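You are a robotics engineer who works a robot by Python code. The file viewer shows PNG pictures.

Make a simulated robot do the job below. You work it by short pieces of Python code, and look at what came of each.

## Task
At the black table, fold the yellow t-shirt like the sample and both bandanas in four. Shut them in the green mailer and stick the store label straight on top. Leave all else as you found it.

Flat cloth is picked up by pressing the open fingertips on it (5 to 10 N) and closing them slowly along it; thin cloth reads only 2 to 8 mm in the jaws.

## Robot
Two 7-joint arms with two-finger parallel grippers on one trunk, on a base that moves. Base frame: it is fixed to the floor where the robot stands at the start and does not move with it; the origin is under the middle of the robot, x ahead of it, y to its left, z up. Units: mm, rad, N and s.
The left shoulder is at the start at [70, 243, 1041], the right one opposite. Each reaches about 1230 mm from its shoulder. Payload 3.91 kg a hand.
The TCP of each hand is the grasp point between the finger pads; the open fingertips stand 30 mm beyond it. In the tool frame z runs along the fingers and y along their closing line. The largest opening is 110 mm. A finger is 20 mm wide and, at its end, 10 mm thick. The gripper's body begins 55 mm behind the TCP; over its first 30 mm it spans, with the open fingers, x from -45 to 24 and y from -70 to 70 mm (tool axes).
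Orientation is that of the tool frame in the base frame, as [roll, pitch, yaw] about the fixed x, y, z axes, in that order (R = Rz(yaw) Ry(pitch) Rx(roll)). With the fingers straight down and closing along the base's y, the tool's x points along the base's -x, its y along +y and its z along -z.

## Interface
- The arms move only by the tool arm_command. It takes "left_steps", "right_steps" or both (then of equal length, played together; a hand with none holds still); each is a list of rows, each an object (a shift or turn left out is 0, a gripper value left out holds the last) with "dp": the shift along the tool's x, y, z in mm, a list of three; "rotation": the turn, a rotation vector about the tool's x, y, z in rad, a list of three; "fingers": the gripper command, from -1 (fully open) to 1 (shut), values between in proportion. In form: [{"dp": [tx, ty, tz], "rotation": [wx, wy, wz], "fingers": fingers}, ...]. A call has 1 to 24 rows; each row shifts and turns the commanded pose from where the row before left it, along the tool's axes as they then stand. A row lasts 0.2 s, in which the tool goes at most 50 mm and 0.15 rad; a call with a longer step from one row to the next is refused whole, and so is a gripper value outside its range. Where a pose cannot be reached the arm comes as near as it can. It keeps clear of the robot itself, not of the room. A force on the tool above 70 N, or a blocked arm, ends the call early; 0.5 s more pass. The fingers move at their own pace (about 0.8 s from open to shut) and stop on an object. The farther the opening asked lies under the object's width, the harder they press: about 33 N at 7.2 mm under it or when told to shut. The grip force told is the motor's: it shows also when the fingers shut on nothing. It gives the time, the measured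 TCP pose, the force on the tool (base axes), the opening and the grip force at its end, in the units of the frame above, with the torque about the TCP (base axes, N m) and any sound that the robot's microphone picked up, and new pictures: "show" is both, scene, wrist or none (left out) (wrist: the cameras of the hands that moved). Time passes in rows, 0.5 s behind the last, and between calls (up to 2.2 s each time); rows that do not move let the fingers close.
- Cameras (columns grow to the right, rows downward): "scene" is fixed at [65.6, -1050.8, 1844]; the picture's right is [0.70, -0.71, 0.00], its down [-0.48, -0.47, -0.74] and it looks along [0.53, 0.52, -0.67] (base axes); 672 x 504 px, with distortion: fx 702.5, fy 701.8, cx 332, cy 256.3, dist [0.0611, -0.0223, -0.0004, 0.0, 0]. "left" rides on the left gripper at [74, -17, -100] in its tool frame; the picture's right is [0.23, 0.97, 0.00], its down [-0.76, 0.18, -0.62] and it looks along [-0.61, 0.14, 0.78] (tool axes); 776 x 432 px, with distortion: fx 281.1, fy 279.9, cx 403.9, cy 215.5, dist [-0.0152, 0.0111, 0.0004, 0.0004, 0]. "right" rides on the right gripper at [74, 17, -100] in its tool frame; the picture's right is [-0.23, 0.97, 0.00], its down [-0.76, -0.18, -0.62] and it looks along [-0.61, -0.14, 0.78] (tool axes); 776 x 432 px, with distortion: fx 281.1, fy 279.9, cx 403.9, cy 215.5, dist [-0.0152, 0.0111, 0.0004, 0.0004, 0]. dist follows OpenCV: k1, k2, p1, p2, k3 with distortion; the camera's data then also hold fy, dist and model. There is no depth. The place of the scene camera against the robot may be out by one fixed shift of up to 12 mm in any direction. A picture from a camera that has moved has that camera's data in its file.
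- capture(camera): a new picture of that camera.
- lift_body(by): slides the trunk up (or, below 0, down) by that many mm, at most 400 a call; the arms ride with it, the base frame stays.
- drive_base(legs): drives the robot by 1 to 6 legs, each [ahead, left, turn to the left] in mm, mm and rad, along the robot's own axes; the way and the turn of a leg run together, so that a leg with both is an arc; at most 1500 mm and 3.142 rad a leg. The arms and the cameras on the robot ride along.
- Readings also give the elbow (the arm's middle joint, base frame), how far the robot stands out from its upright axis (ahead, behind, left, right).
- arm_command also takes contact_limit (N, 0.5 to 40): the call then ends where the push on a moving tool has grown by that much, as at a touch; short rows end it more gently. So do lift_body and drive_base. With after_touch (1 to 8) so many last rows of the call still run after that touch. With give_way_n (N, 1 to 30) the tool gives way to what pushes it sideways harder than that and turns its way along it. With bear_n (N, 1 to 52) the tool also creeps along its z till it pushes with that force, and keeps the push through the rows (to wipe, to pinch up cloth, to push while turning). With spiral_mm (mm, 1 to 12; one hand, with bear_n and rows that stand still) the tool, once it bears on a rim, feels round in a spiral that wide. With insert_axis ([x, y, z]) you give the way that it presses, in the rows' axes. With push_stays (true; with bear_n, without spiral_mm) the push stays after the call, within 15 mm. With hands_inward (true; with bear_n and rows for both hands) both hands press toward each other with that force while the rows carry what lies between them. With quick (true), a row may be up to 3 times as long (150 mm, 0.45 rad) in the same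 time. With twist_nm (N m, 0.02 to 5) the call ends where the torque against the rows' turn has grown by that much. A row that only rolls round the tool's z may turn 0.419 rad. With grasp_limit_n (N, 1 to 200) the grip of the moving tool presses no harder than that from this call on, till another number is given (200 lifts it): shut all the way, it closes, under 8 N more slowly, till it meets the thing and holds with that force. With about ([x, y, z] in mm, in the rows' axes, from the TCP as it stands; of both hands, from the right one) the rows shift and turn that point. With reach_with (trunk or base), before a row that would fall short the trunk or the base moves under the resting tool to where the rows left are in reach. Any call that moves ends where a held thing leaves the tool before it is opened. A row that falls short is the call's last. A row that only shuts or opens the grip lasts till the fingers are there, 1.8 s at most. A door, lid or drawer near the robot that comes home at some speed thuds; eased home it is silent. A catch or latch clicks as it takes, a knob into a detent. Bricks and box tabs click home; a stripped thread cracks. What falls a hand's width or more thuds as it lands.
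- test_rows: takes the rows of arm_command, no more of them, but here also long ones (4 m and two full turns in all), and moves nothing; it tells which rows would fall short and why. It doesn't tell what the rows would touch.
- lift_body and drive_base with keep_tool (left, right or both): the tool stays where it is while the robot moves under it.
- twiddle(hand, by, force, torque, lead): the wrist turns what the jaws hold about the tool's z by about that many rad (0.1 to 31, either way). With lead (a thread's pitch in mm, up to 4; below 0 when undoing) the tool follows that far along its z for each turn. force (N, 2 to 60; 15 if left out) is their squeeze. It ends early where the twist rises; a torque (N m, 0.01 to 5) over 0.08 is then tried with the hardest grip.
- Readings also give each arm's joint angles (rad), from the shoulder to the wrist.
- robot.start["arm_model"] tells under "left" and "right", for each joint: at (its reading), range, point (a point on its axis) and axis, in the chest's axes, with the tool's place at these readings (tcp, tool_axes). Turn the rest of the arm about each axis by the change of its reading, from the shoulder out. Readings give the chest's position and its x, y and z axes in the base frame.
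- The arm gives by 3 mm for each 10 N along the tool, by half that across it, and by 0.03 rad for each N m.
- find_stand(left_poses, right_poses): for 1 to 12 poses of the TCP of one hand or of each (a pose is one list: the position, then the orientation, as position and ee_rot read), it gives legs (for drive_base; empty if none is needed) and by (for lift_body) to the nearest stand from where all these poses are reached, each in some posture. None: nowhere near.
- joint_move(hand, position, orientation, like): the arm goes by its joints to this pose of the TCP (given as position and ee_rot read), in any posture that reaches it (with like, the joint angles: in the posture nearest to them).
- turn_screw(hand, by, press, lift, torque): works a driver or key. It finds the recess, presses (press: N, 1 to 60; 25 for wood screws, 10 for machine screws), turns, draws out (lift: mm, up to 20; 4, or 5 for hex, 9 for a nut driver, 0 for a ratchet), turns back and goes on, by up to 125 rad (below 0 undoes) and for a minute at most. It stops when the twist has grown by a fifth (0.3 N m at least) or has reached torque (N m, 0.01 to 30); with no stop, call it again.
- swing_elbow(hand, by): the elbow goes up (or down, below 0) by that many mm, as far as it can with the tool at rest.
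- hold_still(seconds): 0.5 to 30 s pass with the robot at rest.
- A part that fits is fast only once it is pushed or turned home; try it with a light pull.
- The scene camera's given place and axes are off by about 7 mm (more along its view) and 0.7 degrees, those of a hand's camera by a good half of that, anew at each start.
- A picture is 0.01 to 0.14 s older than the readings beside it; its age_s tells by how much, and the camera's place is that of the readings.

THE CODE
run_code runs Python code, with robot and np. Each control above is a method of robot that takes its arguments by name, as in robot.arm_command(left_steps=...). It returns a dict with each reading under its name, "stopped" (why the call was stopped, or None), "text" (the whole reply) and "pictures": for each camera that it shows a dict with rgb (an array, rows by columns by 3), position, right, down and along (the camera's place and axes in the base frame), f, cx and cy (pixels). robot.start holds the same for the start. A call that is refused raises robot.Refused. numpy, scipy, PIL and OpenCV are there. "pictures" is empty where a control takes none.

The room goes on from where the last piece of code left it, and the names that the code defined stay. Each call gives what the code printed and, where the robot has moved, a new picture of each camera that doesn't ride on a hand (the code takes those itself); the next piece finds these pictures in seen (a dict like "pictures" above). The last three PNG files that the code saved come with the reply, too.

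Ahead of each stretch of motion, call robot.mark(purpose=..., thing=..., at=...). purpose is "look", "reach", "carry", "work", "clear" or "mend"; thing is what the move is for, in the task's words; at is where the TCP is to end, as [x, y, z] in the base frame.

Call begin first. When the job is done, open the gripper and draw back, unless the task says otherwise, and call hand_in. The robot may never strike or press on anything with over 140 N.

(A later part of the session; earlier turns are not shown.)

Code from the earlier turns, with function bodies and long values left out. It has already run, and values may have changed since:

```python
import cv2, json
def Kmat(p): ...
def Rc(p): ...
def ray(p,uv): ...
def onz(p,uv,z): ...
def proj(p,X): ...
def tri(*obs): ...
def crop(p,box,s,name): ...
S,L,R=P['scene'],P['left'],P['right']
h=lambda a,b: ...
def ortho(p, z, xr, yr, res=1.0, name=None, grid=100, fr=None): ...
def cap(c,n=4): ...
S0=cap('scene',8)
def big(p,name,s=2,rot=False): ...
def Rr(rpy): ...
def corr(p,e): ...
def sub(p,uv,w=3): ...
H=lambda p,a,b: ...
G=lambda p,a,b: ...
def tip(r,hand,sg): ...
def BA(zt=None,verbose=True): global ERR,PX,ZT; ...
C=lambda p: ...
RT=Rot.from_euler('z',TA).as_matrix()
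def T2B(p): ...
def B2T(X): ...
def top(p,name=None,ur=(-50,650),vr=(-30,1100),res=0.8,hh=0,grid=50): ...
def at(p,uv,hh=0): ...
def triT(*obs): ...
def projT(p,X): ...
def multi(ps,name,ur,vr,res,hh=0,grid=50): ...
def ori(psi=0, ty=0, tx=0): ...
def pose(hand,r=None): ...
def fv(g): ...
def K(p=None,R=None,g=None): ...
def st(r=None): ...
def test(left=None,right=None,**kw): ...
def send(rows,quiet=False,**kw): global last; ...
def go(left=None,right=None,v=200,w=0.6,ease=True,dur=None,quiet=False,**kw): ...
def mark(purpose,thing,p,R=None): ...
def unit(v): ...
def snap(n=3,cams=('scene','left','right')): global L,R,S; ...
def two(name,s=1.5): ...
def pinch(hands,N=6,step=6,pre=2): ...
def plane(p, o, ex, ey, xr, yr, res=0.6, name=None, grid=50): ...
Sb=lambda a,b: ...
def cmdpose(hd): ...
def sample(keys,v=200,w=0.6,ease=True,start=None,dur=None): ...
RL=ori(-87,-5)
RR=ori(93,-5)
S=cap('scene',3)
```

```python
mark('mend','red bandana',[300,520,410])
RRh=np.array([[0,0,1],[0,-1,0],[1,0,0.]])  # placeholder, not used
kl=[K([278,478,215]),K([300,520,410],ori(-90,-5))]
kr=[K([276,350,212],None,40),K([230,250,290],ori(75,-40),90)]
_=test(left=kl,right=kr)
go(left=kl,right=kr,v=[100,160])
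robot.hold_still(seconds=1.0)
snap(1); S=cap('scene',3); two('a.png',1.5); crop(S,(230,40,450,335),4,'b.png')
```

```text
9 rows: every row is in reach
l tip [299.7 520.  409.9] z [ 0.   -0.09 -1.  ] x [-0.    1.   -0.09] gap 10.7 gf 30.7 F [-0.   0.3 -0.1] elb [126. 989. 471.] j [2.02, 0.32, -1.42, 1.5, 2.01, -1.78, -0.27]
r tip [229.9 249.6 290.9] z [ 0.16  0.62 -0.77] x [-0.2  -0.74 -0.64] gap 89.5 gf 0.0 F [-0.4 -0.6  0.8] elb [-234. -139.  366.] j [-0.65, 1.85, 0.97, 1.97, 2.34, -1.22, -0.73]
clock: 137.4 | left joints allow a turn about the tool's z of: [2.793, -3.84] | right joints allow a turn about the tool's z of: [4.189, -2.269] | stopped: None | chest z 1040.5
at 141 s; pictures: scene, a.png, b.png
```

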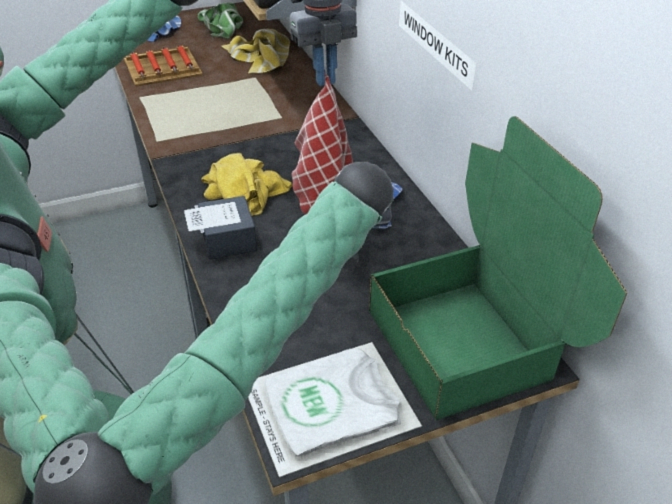

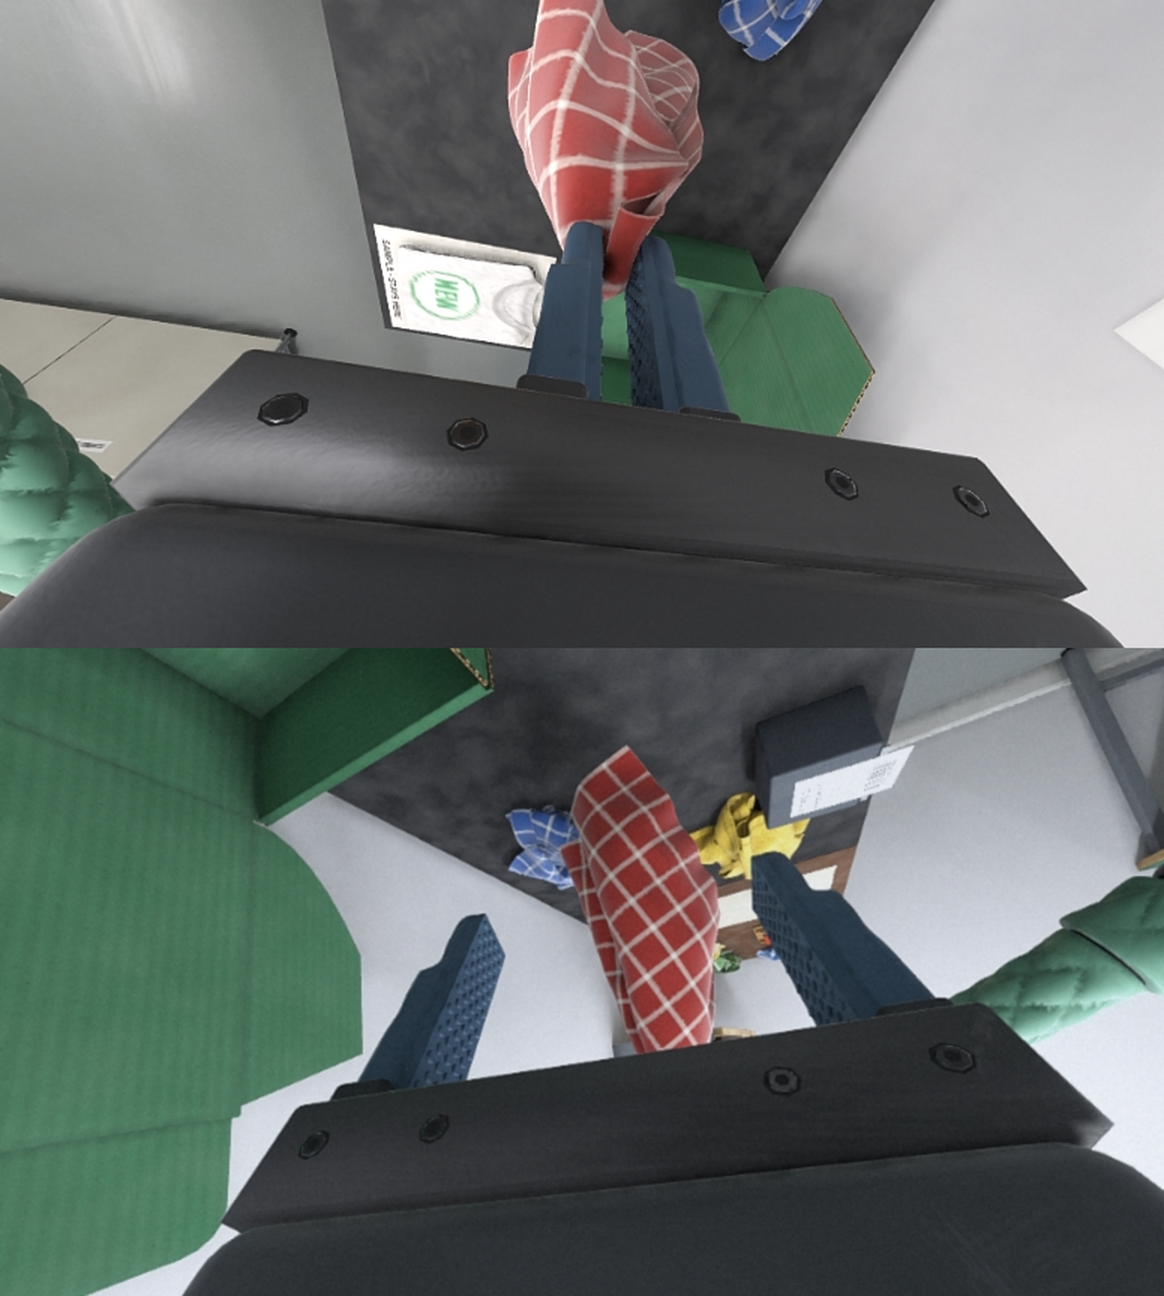

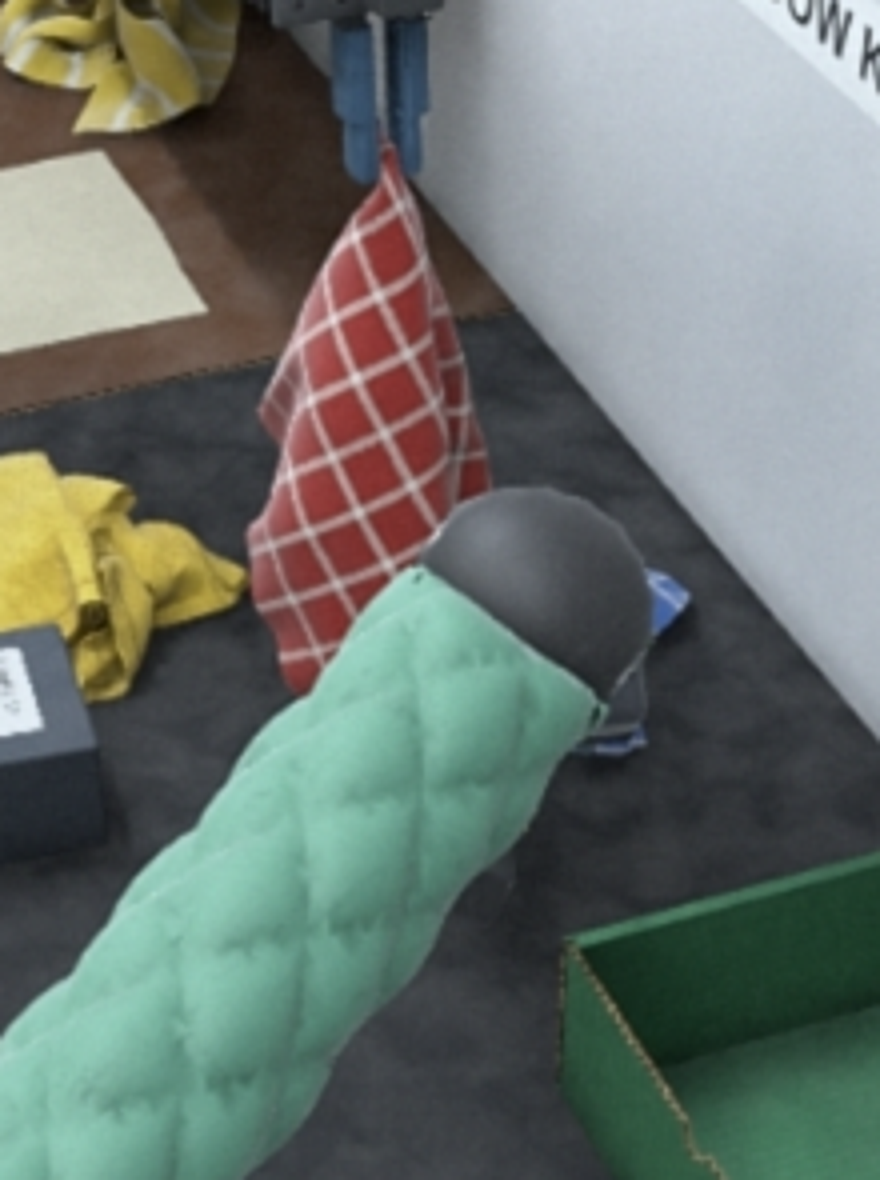

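```python
R=cap('right',4); crop(R,(360,50,490,200),8,'a.png'); print(at(R,(418,65),50),at(R,(418,65),60))
```

```text
[270. 459.  50.] [266.9 447.4  60. ]
at 141 s; pictures: a.png
```

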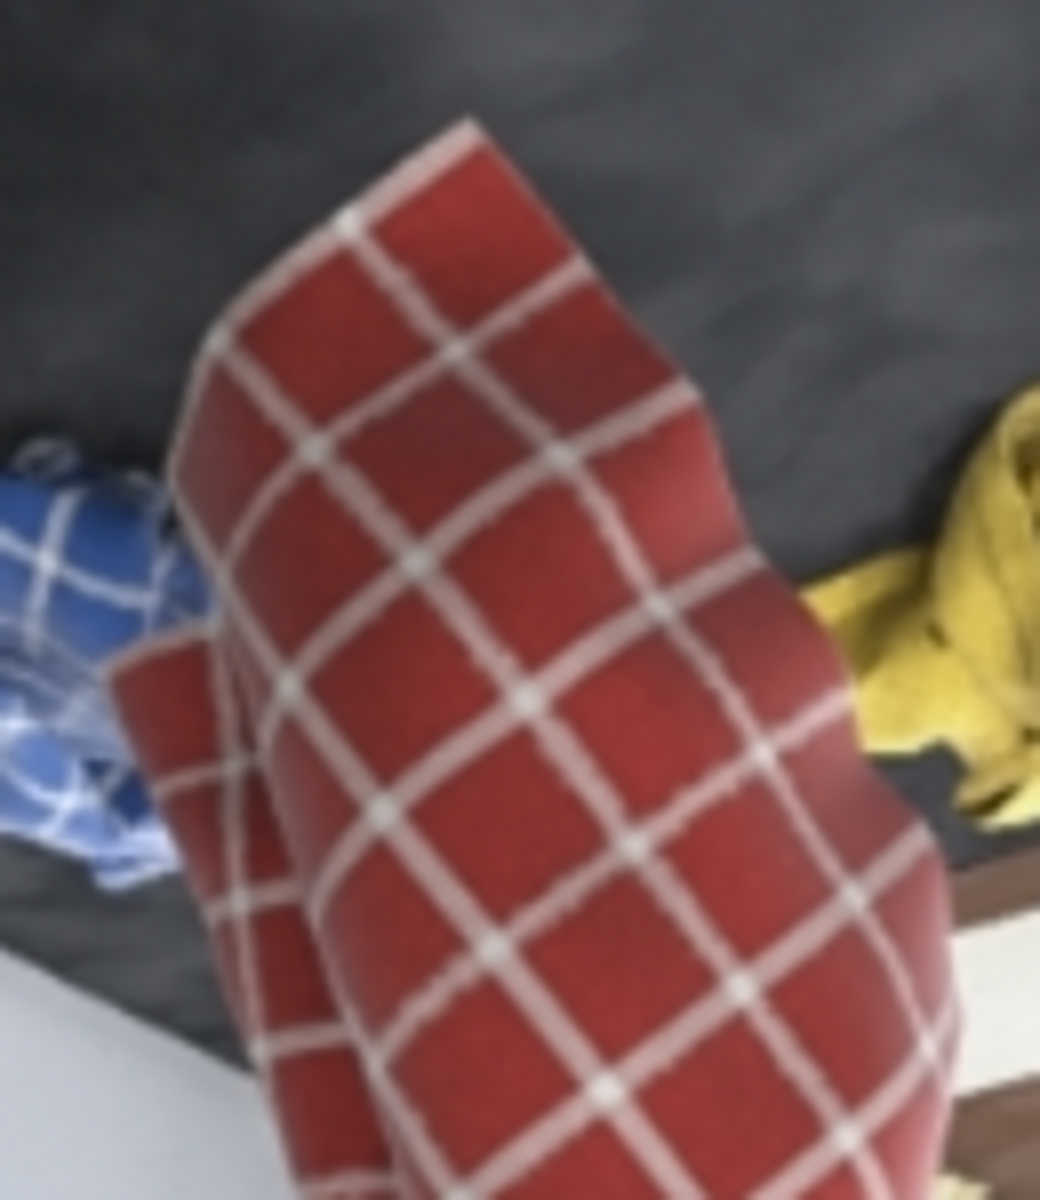

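```python
def pnp(p,px,grid):
    q=C(p); obj=np.c_[np.array(grid,float),np.zeros(len(grid))]
    n,rv,tv,e=cv2.solvePnPGeneric(obj,np.array(px,float),Kmat(q),np.array(q['dist'],float),flags=cv2.SOLVEPNP_IPPE)
    out=[]
    for i in range(n):
        Rm=Rc(q).T@cv2.Rodrigues(rv[i])[0]; o=q['position']+Rc(q).T@tv[i].ravel()
        out.append((B2T(o),RT.T@Rm)); print('o',B2T(o).round(1),'e1',(RT.T@Rm)[:,0].round(2),'e2',(RT.T@Rm)[:,1].round(2),'n',(RT.T@Rm)[:,2].round(2),'err',e[i].round(2))
    return out
cp=lambda a,b,x0,y0,s:(x0+(a+.5)/s-.5,y0+(b+.5)/s-.5)
c=29.4
px=[cp(a,b,360,50,8) for a,b in [(478,130),(345,222),(218,343),(583,265),(455,350),(313,450),(562,457),(417,567),(690,390)]]
gr=[(0,2.2),(c-2.2,2.2),(2*c-2.2,2.2),(0,c+2.2),(c-2.2,c+2.2),(2*c-2.2,c+2.2),(c-2.2,2*c+2.2),(2*c-2.2,2*c+2.2),(0,2*c+2.2)]
o=pnp(R,px,gr); o=pnp(R,px[:2]+px[3:5],gr[:2]+gr[3:5])
```

```text
o [255.1 406.9  93.7] e1 [0.97 0.19 0.12] e2 [-0.22  0.92  0.34] n [-0.04 -0.35  0.93] err [0.86]
o [265.6 443.   65.6] e1 [ 0.83 -0.29  0.47] e2 [-0.44  0.18  0.88] n [-0.34 -0.94  0.02] err [0.9]
o [258.1 415.1  87.2] e1 [0.97 0.25 0.01] e2 [-0.23  0.9   0.38] n [ 0.08 -0.37  0.93] err [0.1]
o [262.9 433.1  72.3] e1 [ 0.81 -0.34  0.48] e2 [-0.4   0.27  0.87] n [-0.43 -0.9   0.08] err [0.22]
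at 141 s; pictures: none, as the robot has not moved
```

```python
RG=ori(24,-105); print(RG[:,2],RG[:,0])
D=np.array([420,520,175.]); pre=D-75*RG[:,2]
kl=[K([345,560,480],ori(-68,-8)),K([391,597,522],ori(-45,-10))]
kr=[K([265,400,240],ori(45,-75),90),K(pre,RG,70)]
r=test(left=kl,right=kr)
if 'every row' in r['text']:
    mark('mend','red bandana corner',D,RG)
    go(left=kl,right=kr,v=150,w=0.6); robot.hold_still(seconds=1.5)
    snap(1); S=cap('scene',3); R=cap('right',2); two('a.png',1.5); crop(S,(230,0,480,300),4,'b.png')
```

```text
[0.88241715 0.39287743 0.25881905] [ 0.23644296  0.10527119 -0.96592583]
14 rows: every row is in reach
l tip [392.6 598.8 520.3] z [ 0.12 -0.13 -0.98] x [-0.7   0.7  -0.18] gap 9.9 gf 28.1 F [ 0.   0.2 -0.4] elb [ 91. 998. 529.] j [2.16, 0.34, -1.5, 1.23, 1.99, -1.81, 0.23]
r tip [354.2 490.1 156.3] z [0.88 0.39 0.26] x [ 0.24  0.1  -0.97] gap 71.5 gf 0.1 F [-2.7  0.8  2.1] elb [ 20.   6. 376.] j [-1.15, 2.36, 0.77, 2.24, -0.68, -1.22, 2.34]
clock: 146.0 | left joints allow a turn about the tool's z of: [3.142, -3.142] | right joints allow a turn about the tool's z of: [0.524, -5.585] | stopped: None | chest z 1040.9
at 150 s; pictures: scene, a.png, b.png
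```

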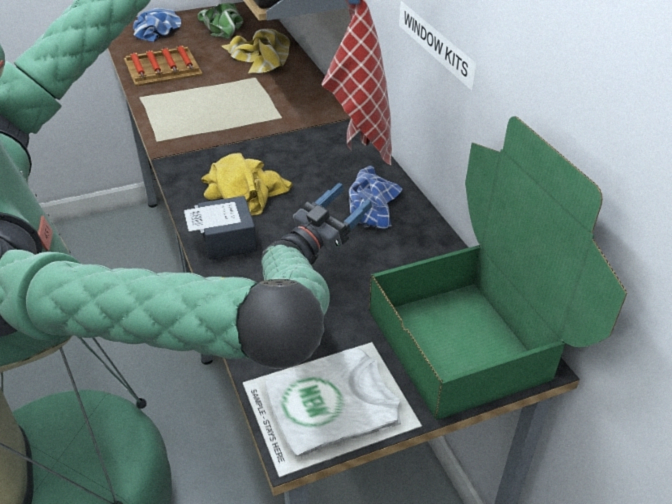

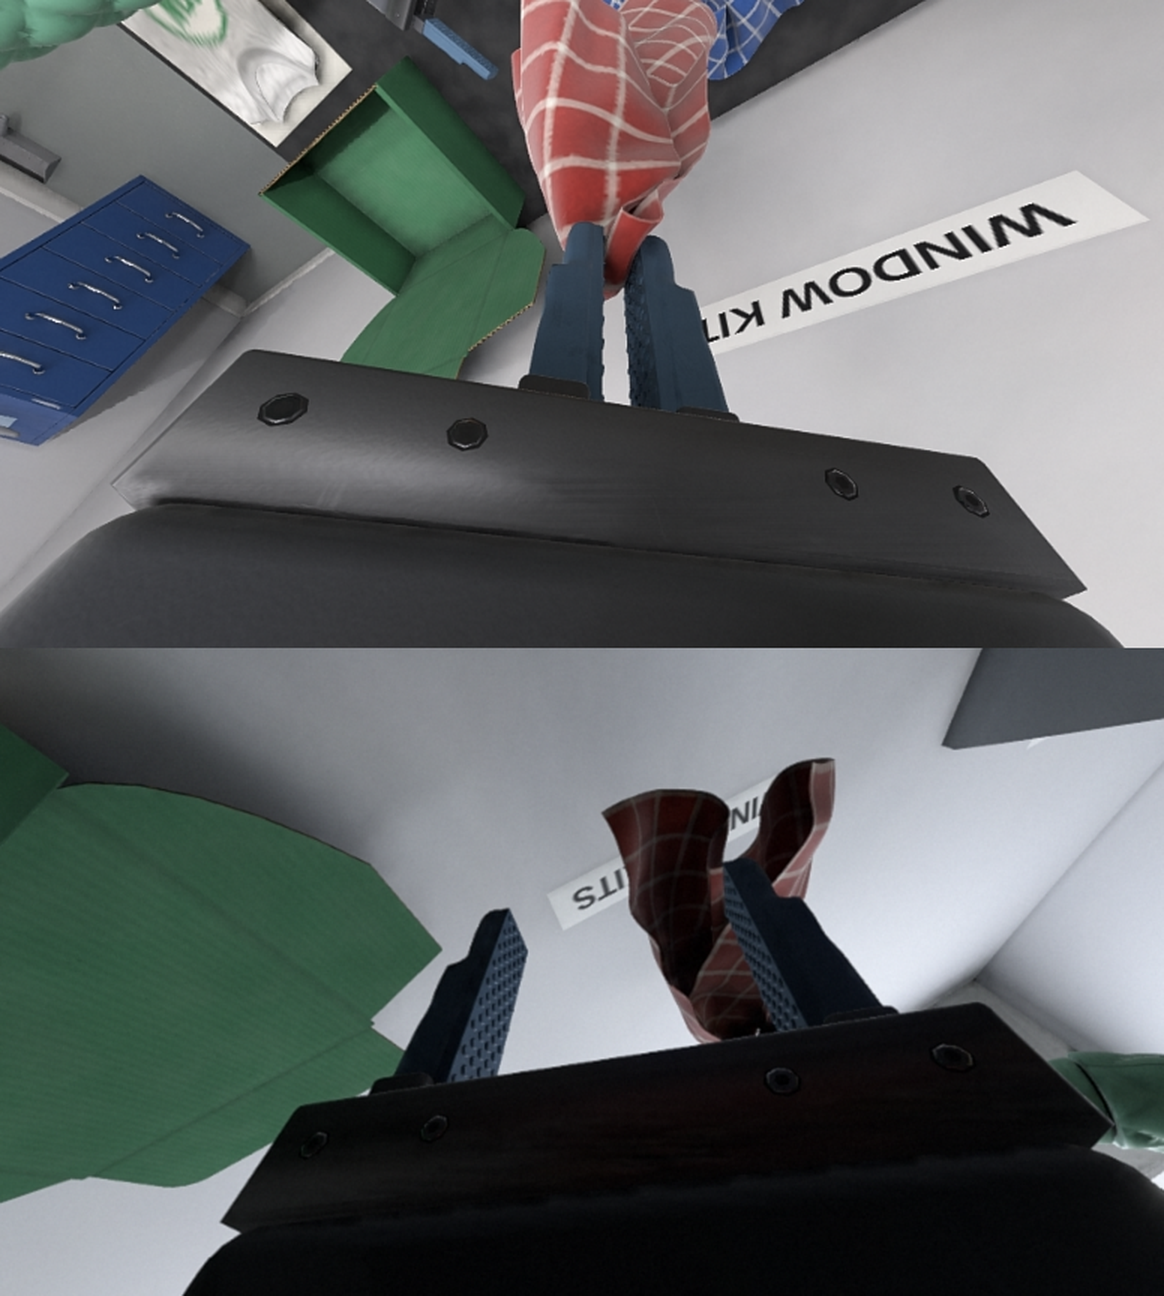

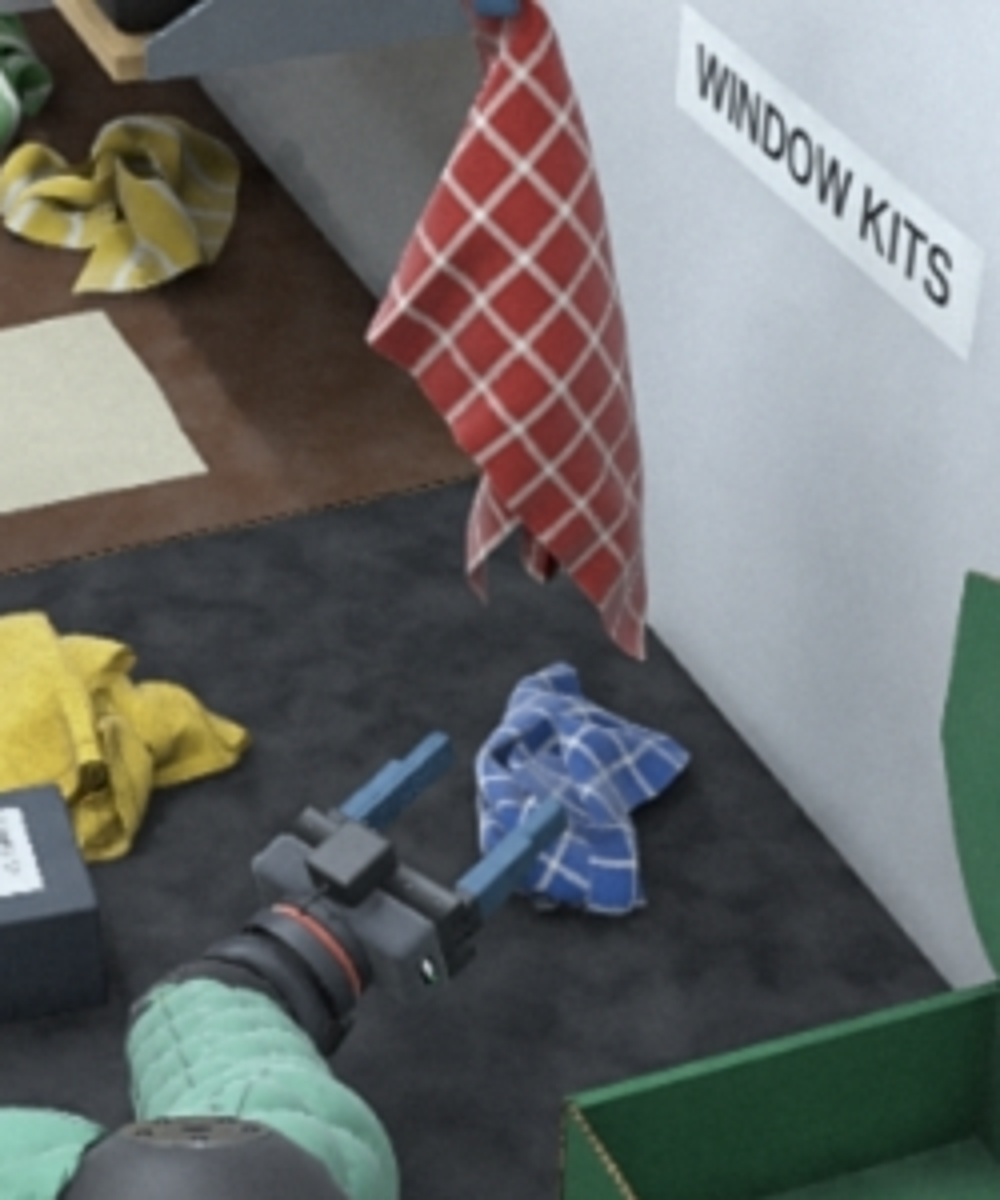

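```python
S=cap('scene',4); R=cap('right',4); L=cap('left',1)
r2=dict(R); r2['rgb']=(255*(R['rgb']/255.)**0.55).astype(np.uint8); crop(r2,(380,55,580,275),6,'a.png'); crop(S,(330,95,410,175),12,'b.png')
sD=cp(642,657,230,0,4); sA=cp(486,600,230,0,4)
print(triT((S,sD),(R,(602/1.5,812/1.5-432))))
for uv in [(812,762),(833,760),(725,815),(760,795)]: print(uv,triT((S,sA),(R,(uv[0]/1.5,uv[1]/1.5-432))))
```

```text
(array([452.2, 527.5, 185.5]), [0.4, 0.4])
(812, 762) (array([399.9, 621.7, 178.1]), [0.3, 0.3])
(833, 760) (array([397.6, 626.7, 177.1]), [4.6, 4.6])
(725, 815) (array([397.3, 584. , 194.2]), [13.7, 13.7])
(760, 795) (array([398.4, 599.5, 188.1]), [7.8, 7.8])
at 150 s; pictures: a.png, b.png
```

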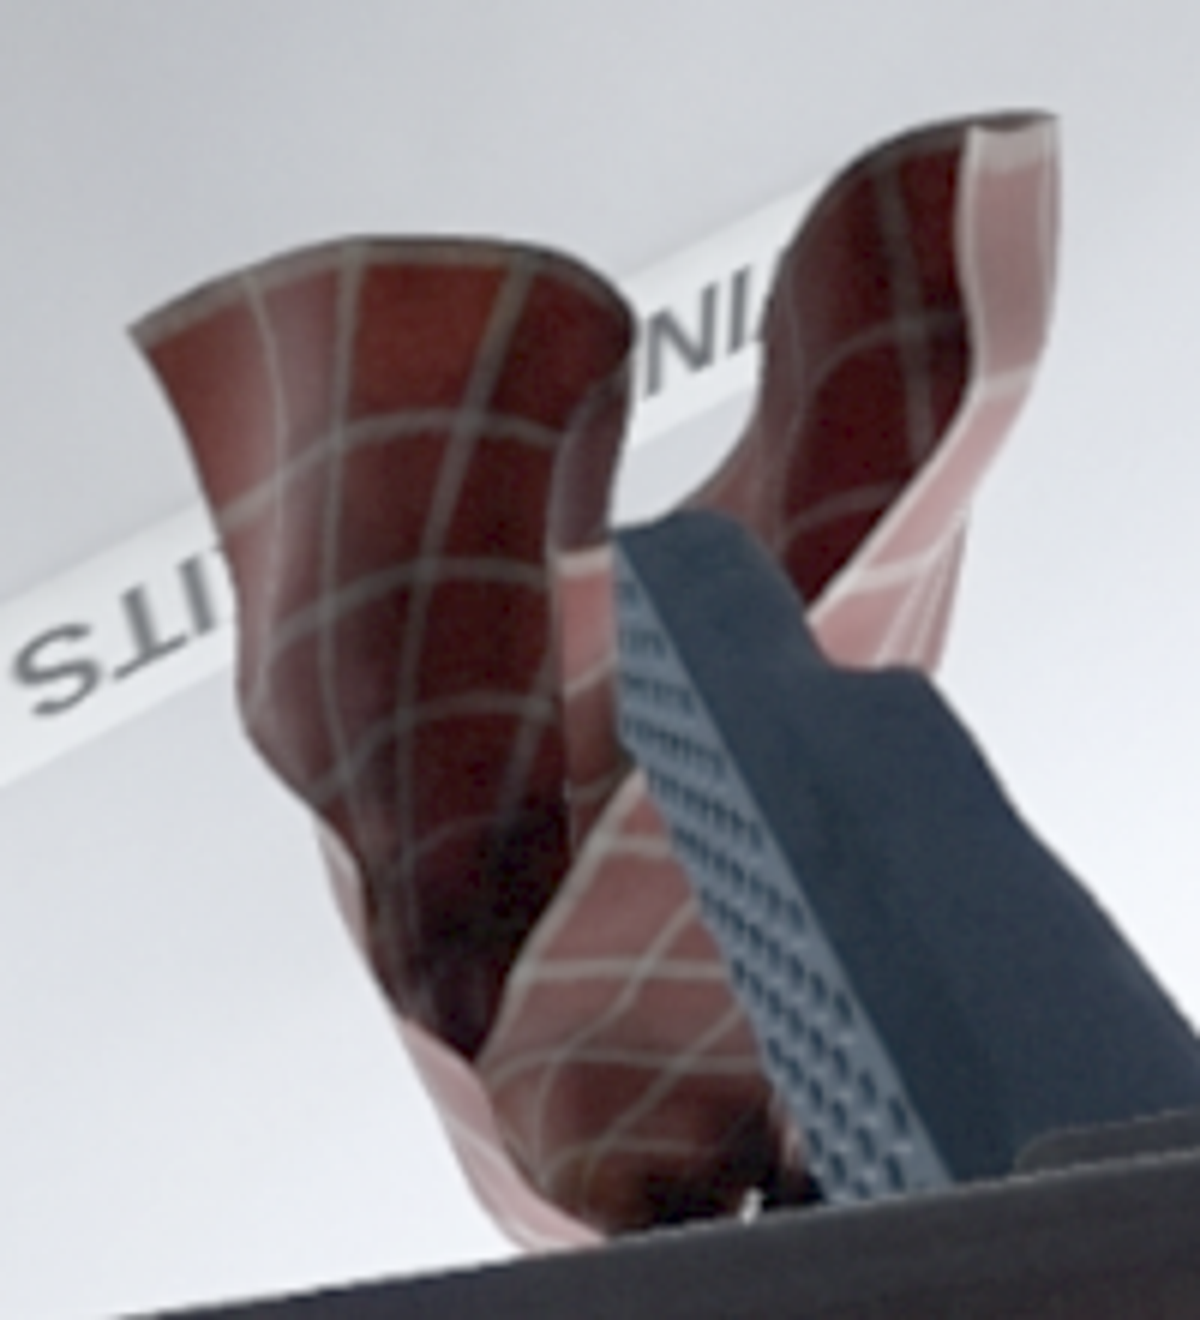

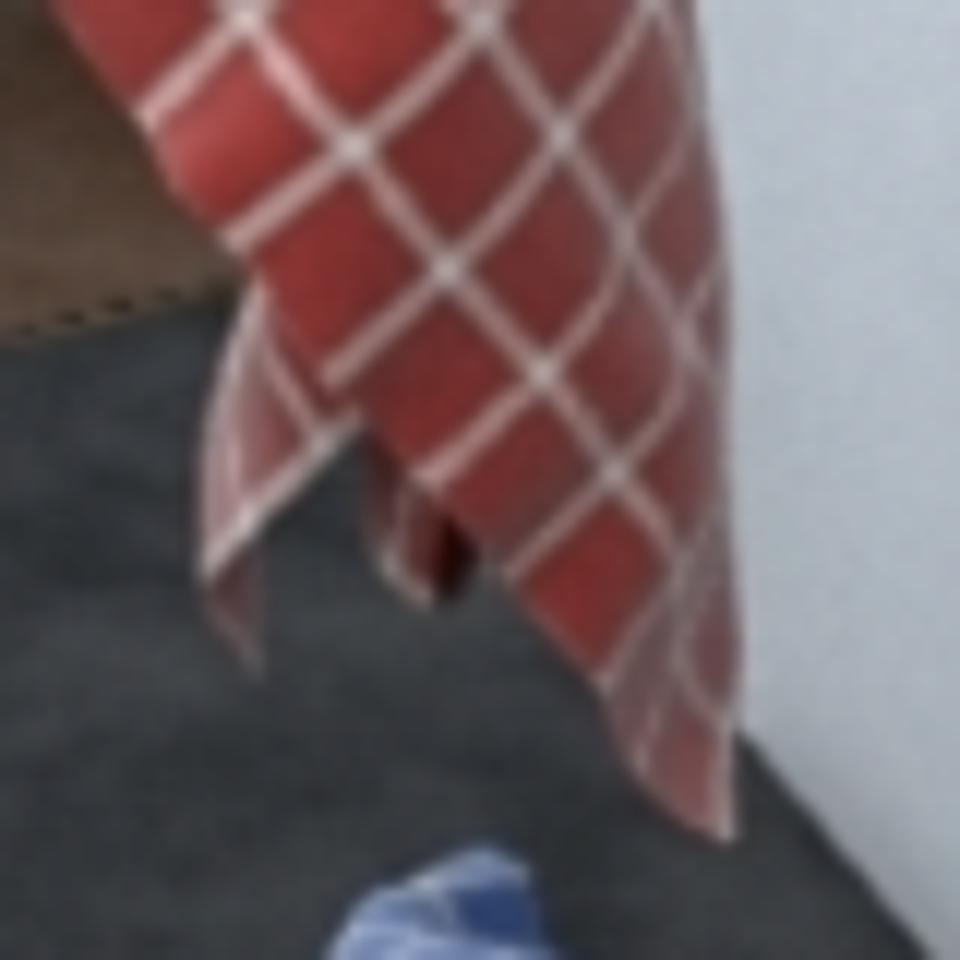

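```python
s_=lambda a,b:cp(a,b,330,95,12); r_=lambda a,b:cp(a,b,380,55,6)
Dp,_=triT((S,s_(730,838)),(R,r_(130,328))); print(Dp,_)
for n,a,b in [('w1',(724,722),(245,270)),('e1',(640,772),(218,525)),('e2',(602,688),(243,640)),('11',(680,660),(280,480)),('e3',(510,578),(245,722))]:
    X,e=triT((S,s_(*a)),(R,r_(*b))); print(n,X,e,(X-Dp).round(1),np.linalg.norm(X-Dp).round(1))
```

```text
[452.2 527.  185. ] [0.1, 0.1]
w1 [462.4 550.5 192.3] [0.6, 0.6] [10.2 23.5  7.3] 26.6
e1 [431.8 525.  205.8] [0.7, 0.7] [-20.4  -2.   20.8] 29.2
e2 [425.1 524.3 224. ] [1.6, 1.6] [-27.1  -2.7  39. ] 47.6
11 [446.5 541.6 215.9] [0.9, 0.9] [-5.7 14.6 30.9] 34.6
e3 [416.5 526.6 241.4] [11.2, 11.2] [-35.7  -0.4  56.4] 66.8
at 150 s; pictures: none, as the robot has not moved
```

```python
RG=ori(42,-105); tipG=np.array([448.5,536,196])+14*RG[:,2]
mark('mend','red bandana corner',tipG,RG)
go(right=[K(tipG-50*RG[:,2],ori(37,-105),56),K(tipG,RG,50)],v=90,quiet=True)
go(right=[K(None,None,24),K(None,None,0)],dur=[0.4,0.8],ease=False)
snap(1); S=cap('scene',3); crop(S,(280,60,440,240),6,'b.png'); r2=dict(R); r2['rgb']=(255*(R['rgb']/255.)**0.6).astype(np.uint8); big(r2,'a.png')
```

```text
l tip [392.9 599.1 520.7] z [ 0.12 -0.13 -0.98] x [-0.7   0.7  -0.18] gap 9.9 gf 28.0 F [ 0.   0.4 -0.3] elb [ 90. 998. 529.] j [2.16, 0.34, -1.5, 1.23, 1.99, -1.81, 0.23]
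r tip [460.  544.9 198.8] z [0.72 0.65 0.25] x [ 0.19  0.17 -0.97] gap 1.8 gf 32.7 F [-2.9  0.6  2.5] elb [ 47.  47. 402.] j [-1.12, 2.45, 0.81, 1.94, -0.97, -0.86, 2.77]
clock: 155.7 | right joints allow a turn about the tool's z of: [0.175, -5.76] | stopped: None | chest z 1040.6
at 156 s; pictures: scene, b.png, a.png
```

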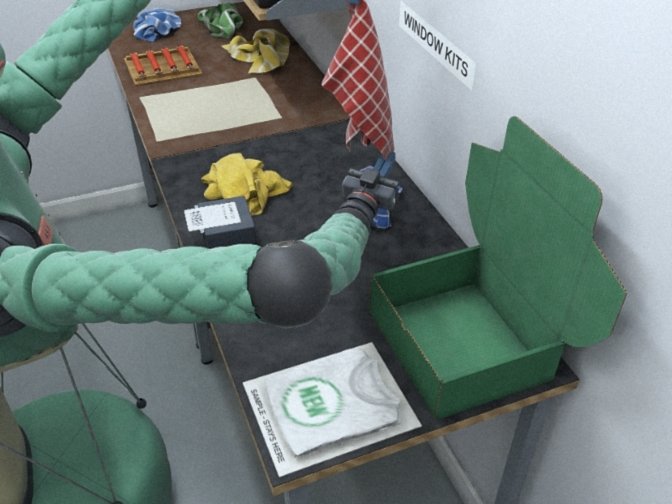

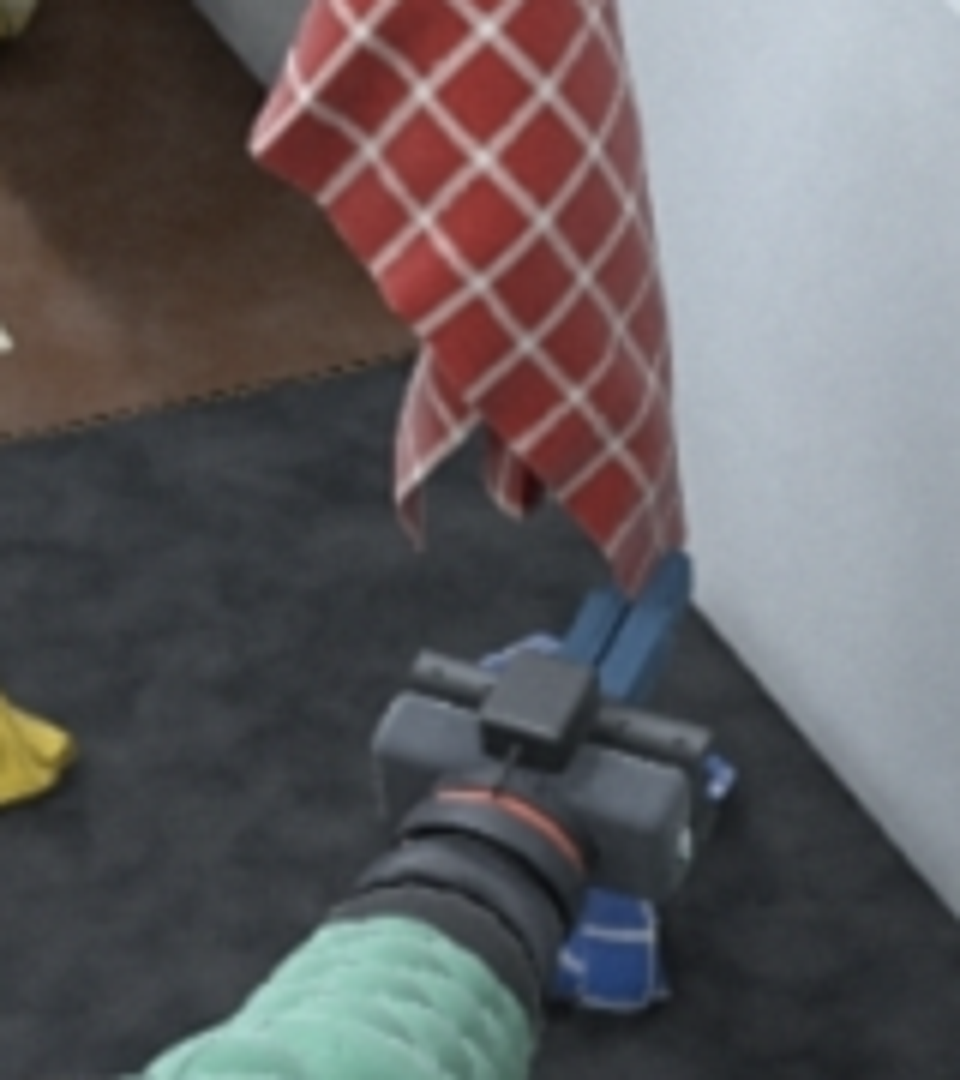

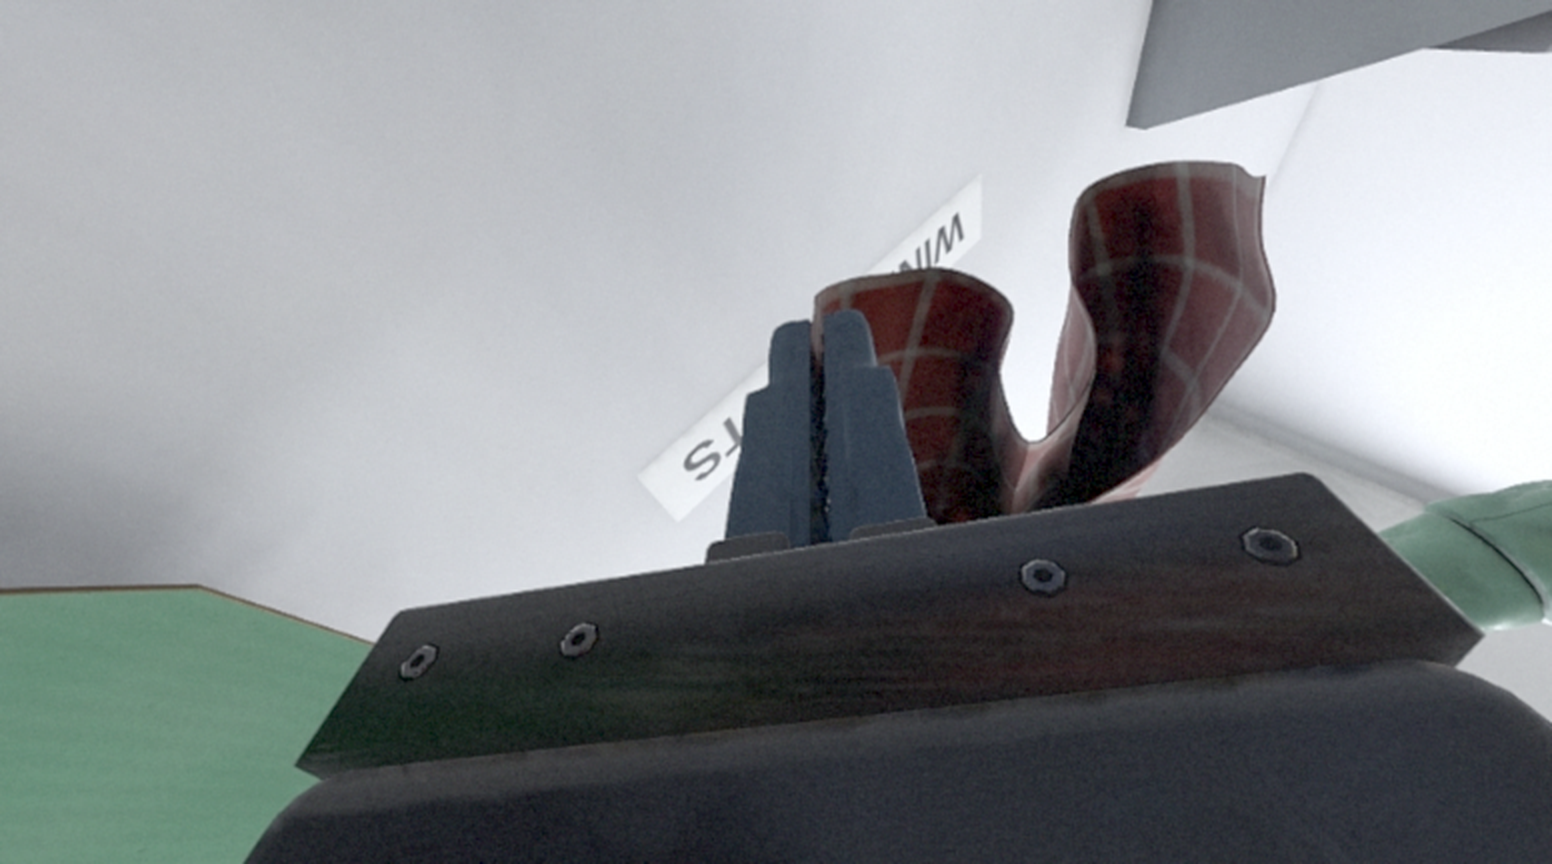

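```python
print('bracket wall end',triT((S0,h(712,22)),(R,h(1128,125))))
d=ray(C(S0),h(528,38)); o=C(S0)['position']
for hh in (250,300,350,400): print(hh,at(S0,h(528,38),hh))
kr=[K([420,490,330],ori(42,-65)),K([340,480,480],ori(42,-20)),K([320,480,540],ori(42,0))]
kl=[K([410,690,490]),K([420,720,420]),K([410,720,390])]
r=test(left=kl,right=kr)
if 'every row' in r['text']:
    mark('mend','red bandana',[320,480,540])
    go(left=kl,right=kr,v=150,w=0.6,quiet=True)
    go(left=[K(None,None,40),K([400,780,400],None,60)],v=120)
    robot.hold_still(seconds=2)
    snap(1); S=cap('scene',3); two('a.png',1.5); crop(S,(200,0,450,300),4,'b.png')
```

```text
bracket wall end (array([545. , 937.8, 349.9]), [2.3, 2.3])
250 [ 385.6 1202.1  250. ]
300 [ 352.8 1088.9  300. ]
350 [320.1 975.8 350. ]
400 [287.3 862.7 400. ]
17 rows: right hand would fall short: row 11, 12, 13, 14, 15, 16 (row 11: joint 2, 7 at its end (1 is at the shoulder); short by 27.0 mm and 0.122 rad; another posture of the arm reaches the last pose; with reach_with the robot looks for a place from which the rows are in reach)
at 156 s; pictures: scene
```

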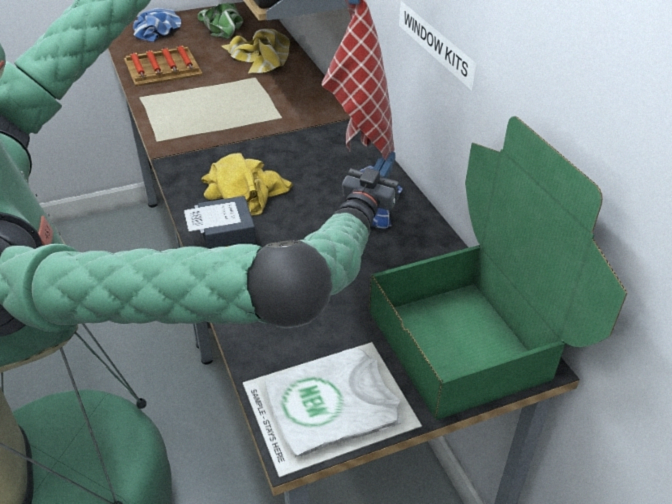

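```python
for ps in (25,15,5):
    kr=[K([430,510,270],ori(ps,-90)),K([400,490,380],ori(ps,-50)),K([330,480,490],ori(ps,-15)),K([320,480,540],ori(ps,0))]
    kl=[K([405,660,510]),K([410,700,480]),K([420,720,420]),K([410,720,390])]
    print(ps); r=test(left=kl,right=kr)
```

```text
25
18 rows: right hand would fall short: row 17, 18 (row 17: joint 2 at its end (1 is at the shoulder); short by 16.0 mm and 0.087 rad; another posture of the arm reaches the last pose; with reach_with the robot looks for a place from which the rows are in reach)
15
19 rows: right hand would fall short: row 18, 19 (row 18: joint 2 at its end (1 is at the shoulder); short by 17.0 mm and 0.087 rad; another posture of the arm reaches the last pose; with reach_with the robot looks for a place from which the rows are in reach)
5
20 rows: right hand would fall short: row 19, 20 (row 19: joint 2 at its end (1 is at the shoulder); short by 20.0 mm and 0.105 rad; another posture of the arm reaches the last pose; with reach_with the robot looks for a place from which the rows are in reach)
at 156 s; pictures: scene
```

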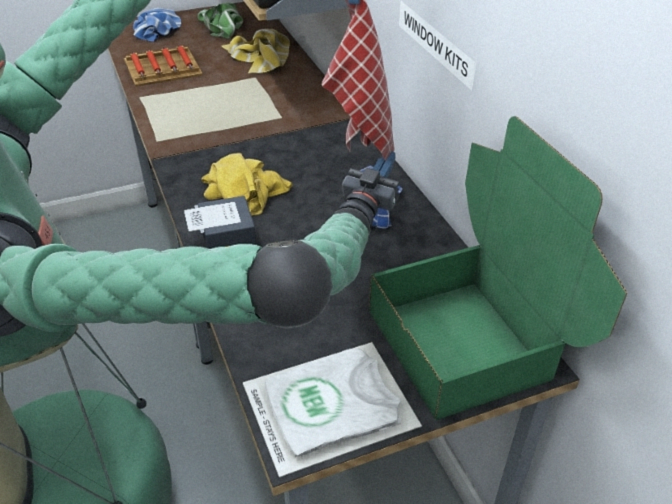

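```python
kr=[K([430,505,270],ori(25,-90)),K([400,465,380],ori(25,-50)),K([350,430,490],ori(25,-18)),K([340,420,530],ori(25,-8))]
kl=[K([405,650,510]),K([410,670,480]),K([415,675,420]),K([410,670,390])]
r=test(left=kl,right=kr)
if 'every row' in r['text']:
    mark('mend','red bandana',[340,420,530])
    go(left=kl,right=kr,v=150,w=0.6,quiet=True)
    go(left=[K(None,None,40),K([400,730,400],None,60)],v=120)
    robot.hold_still(seconds=2)
    snap(1); S=cap('scene',3); two('a.png',1.5); crop(S,(200,0,480,330),4,'b.png')
```

```text
17 rows: every row is in reach
l tip [398.5 729.8 400.3] z [ 0.12 -0.13 -0.98] x [-0.7   0.7  -0.17] gap 59.8 gf 0.0 F [ 0.   0.2 -0.1] elb [  71. 1131.  456.] j [2.06, 0.6, -1.54, 1.51, 1.93, -1.71, 0.19]
r tip [338.3 420.7 529.7] z [ 0.13  0.06 -0.99] x [-0.9  -0.42 -0.14] gap 1.8 gf 33.4 F [-0.  -0.2 -0.3] elb [-67.  96. 604.] j [-0.63, 2.55, 1.15, 1.45, 2.24, -1.68, 0.32]
clock: 164.4 | left joints allow a turn about the tool's z of: [3.142, -2.967] | stopped: None | chest z 1040.3
at 170 s; pictures: scene, a.png, b.png
```

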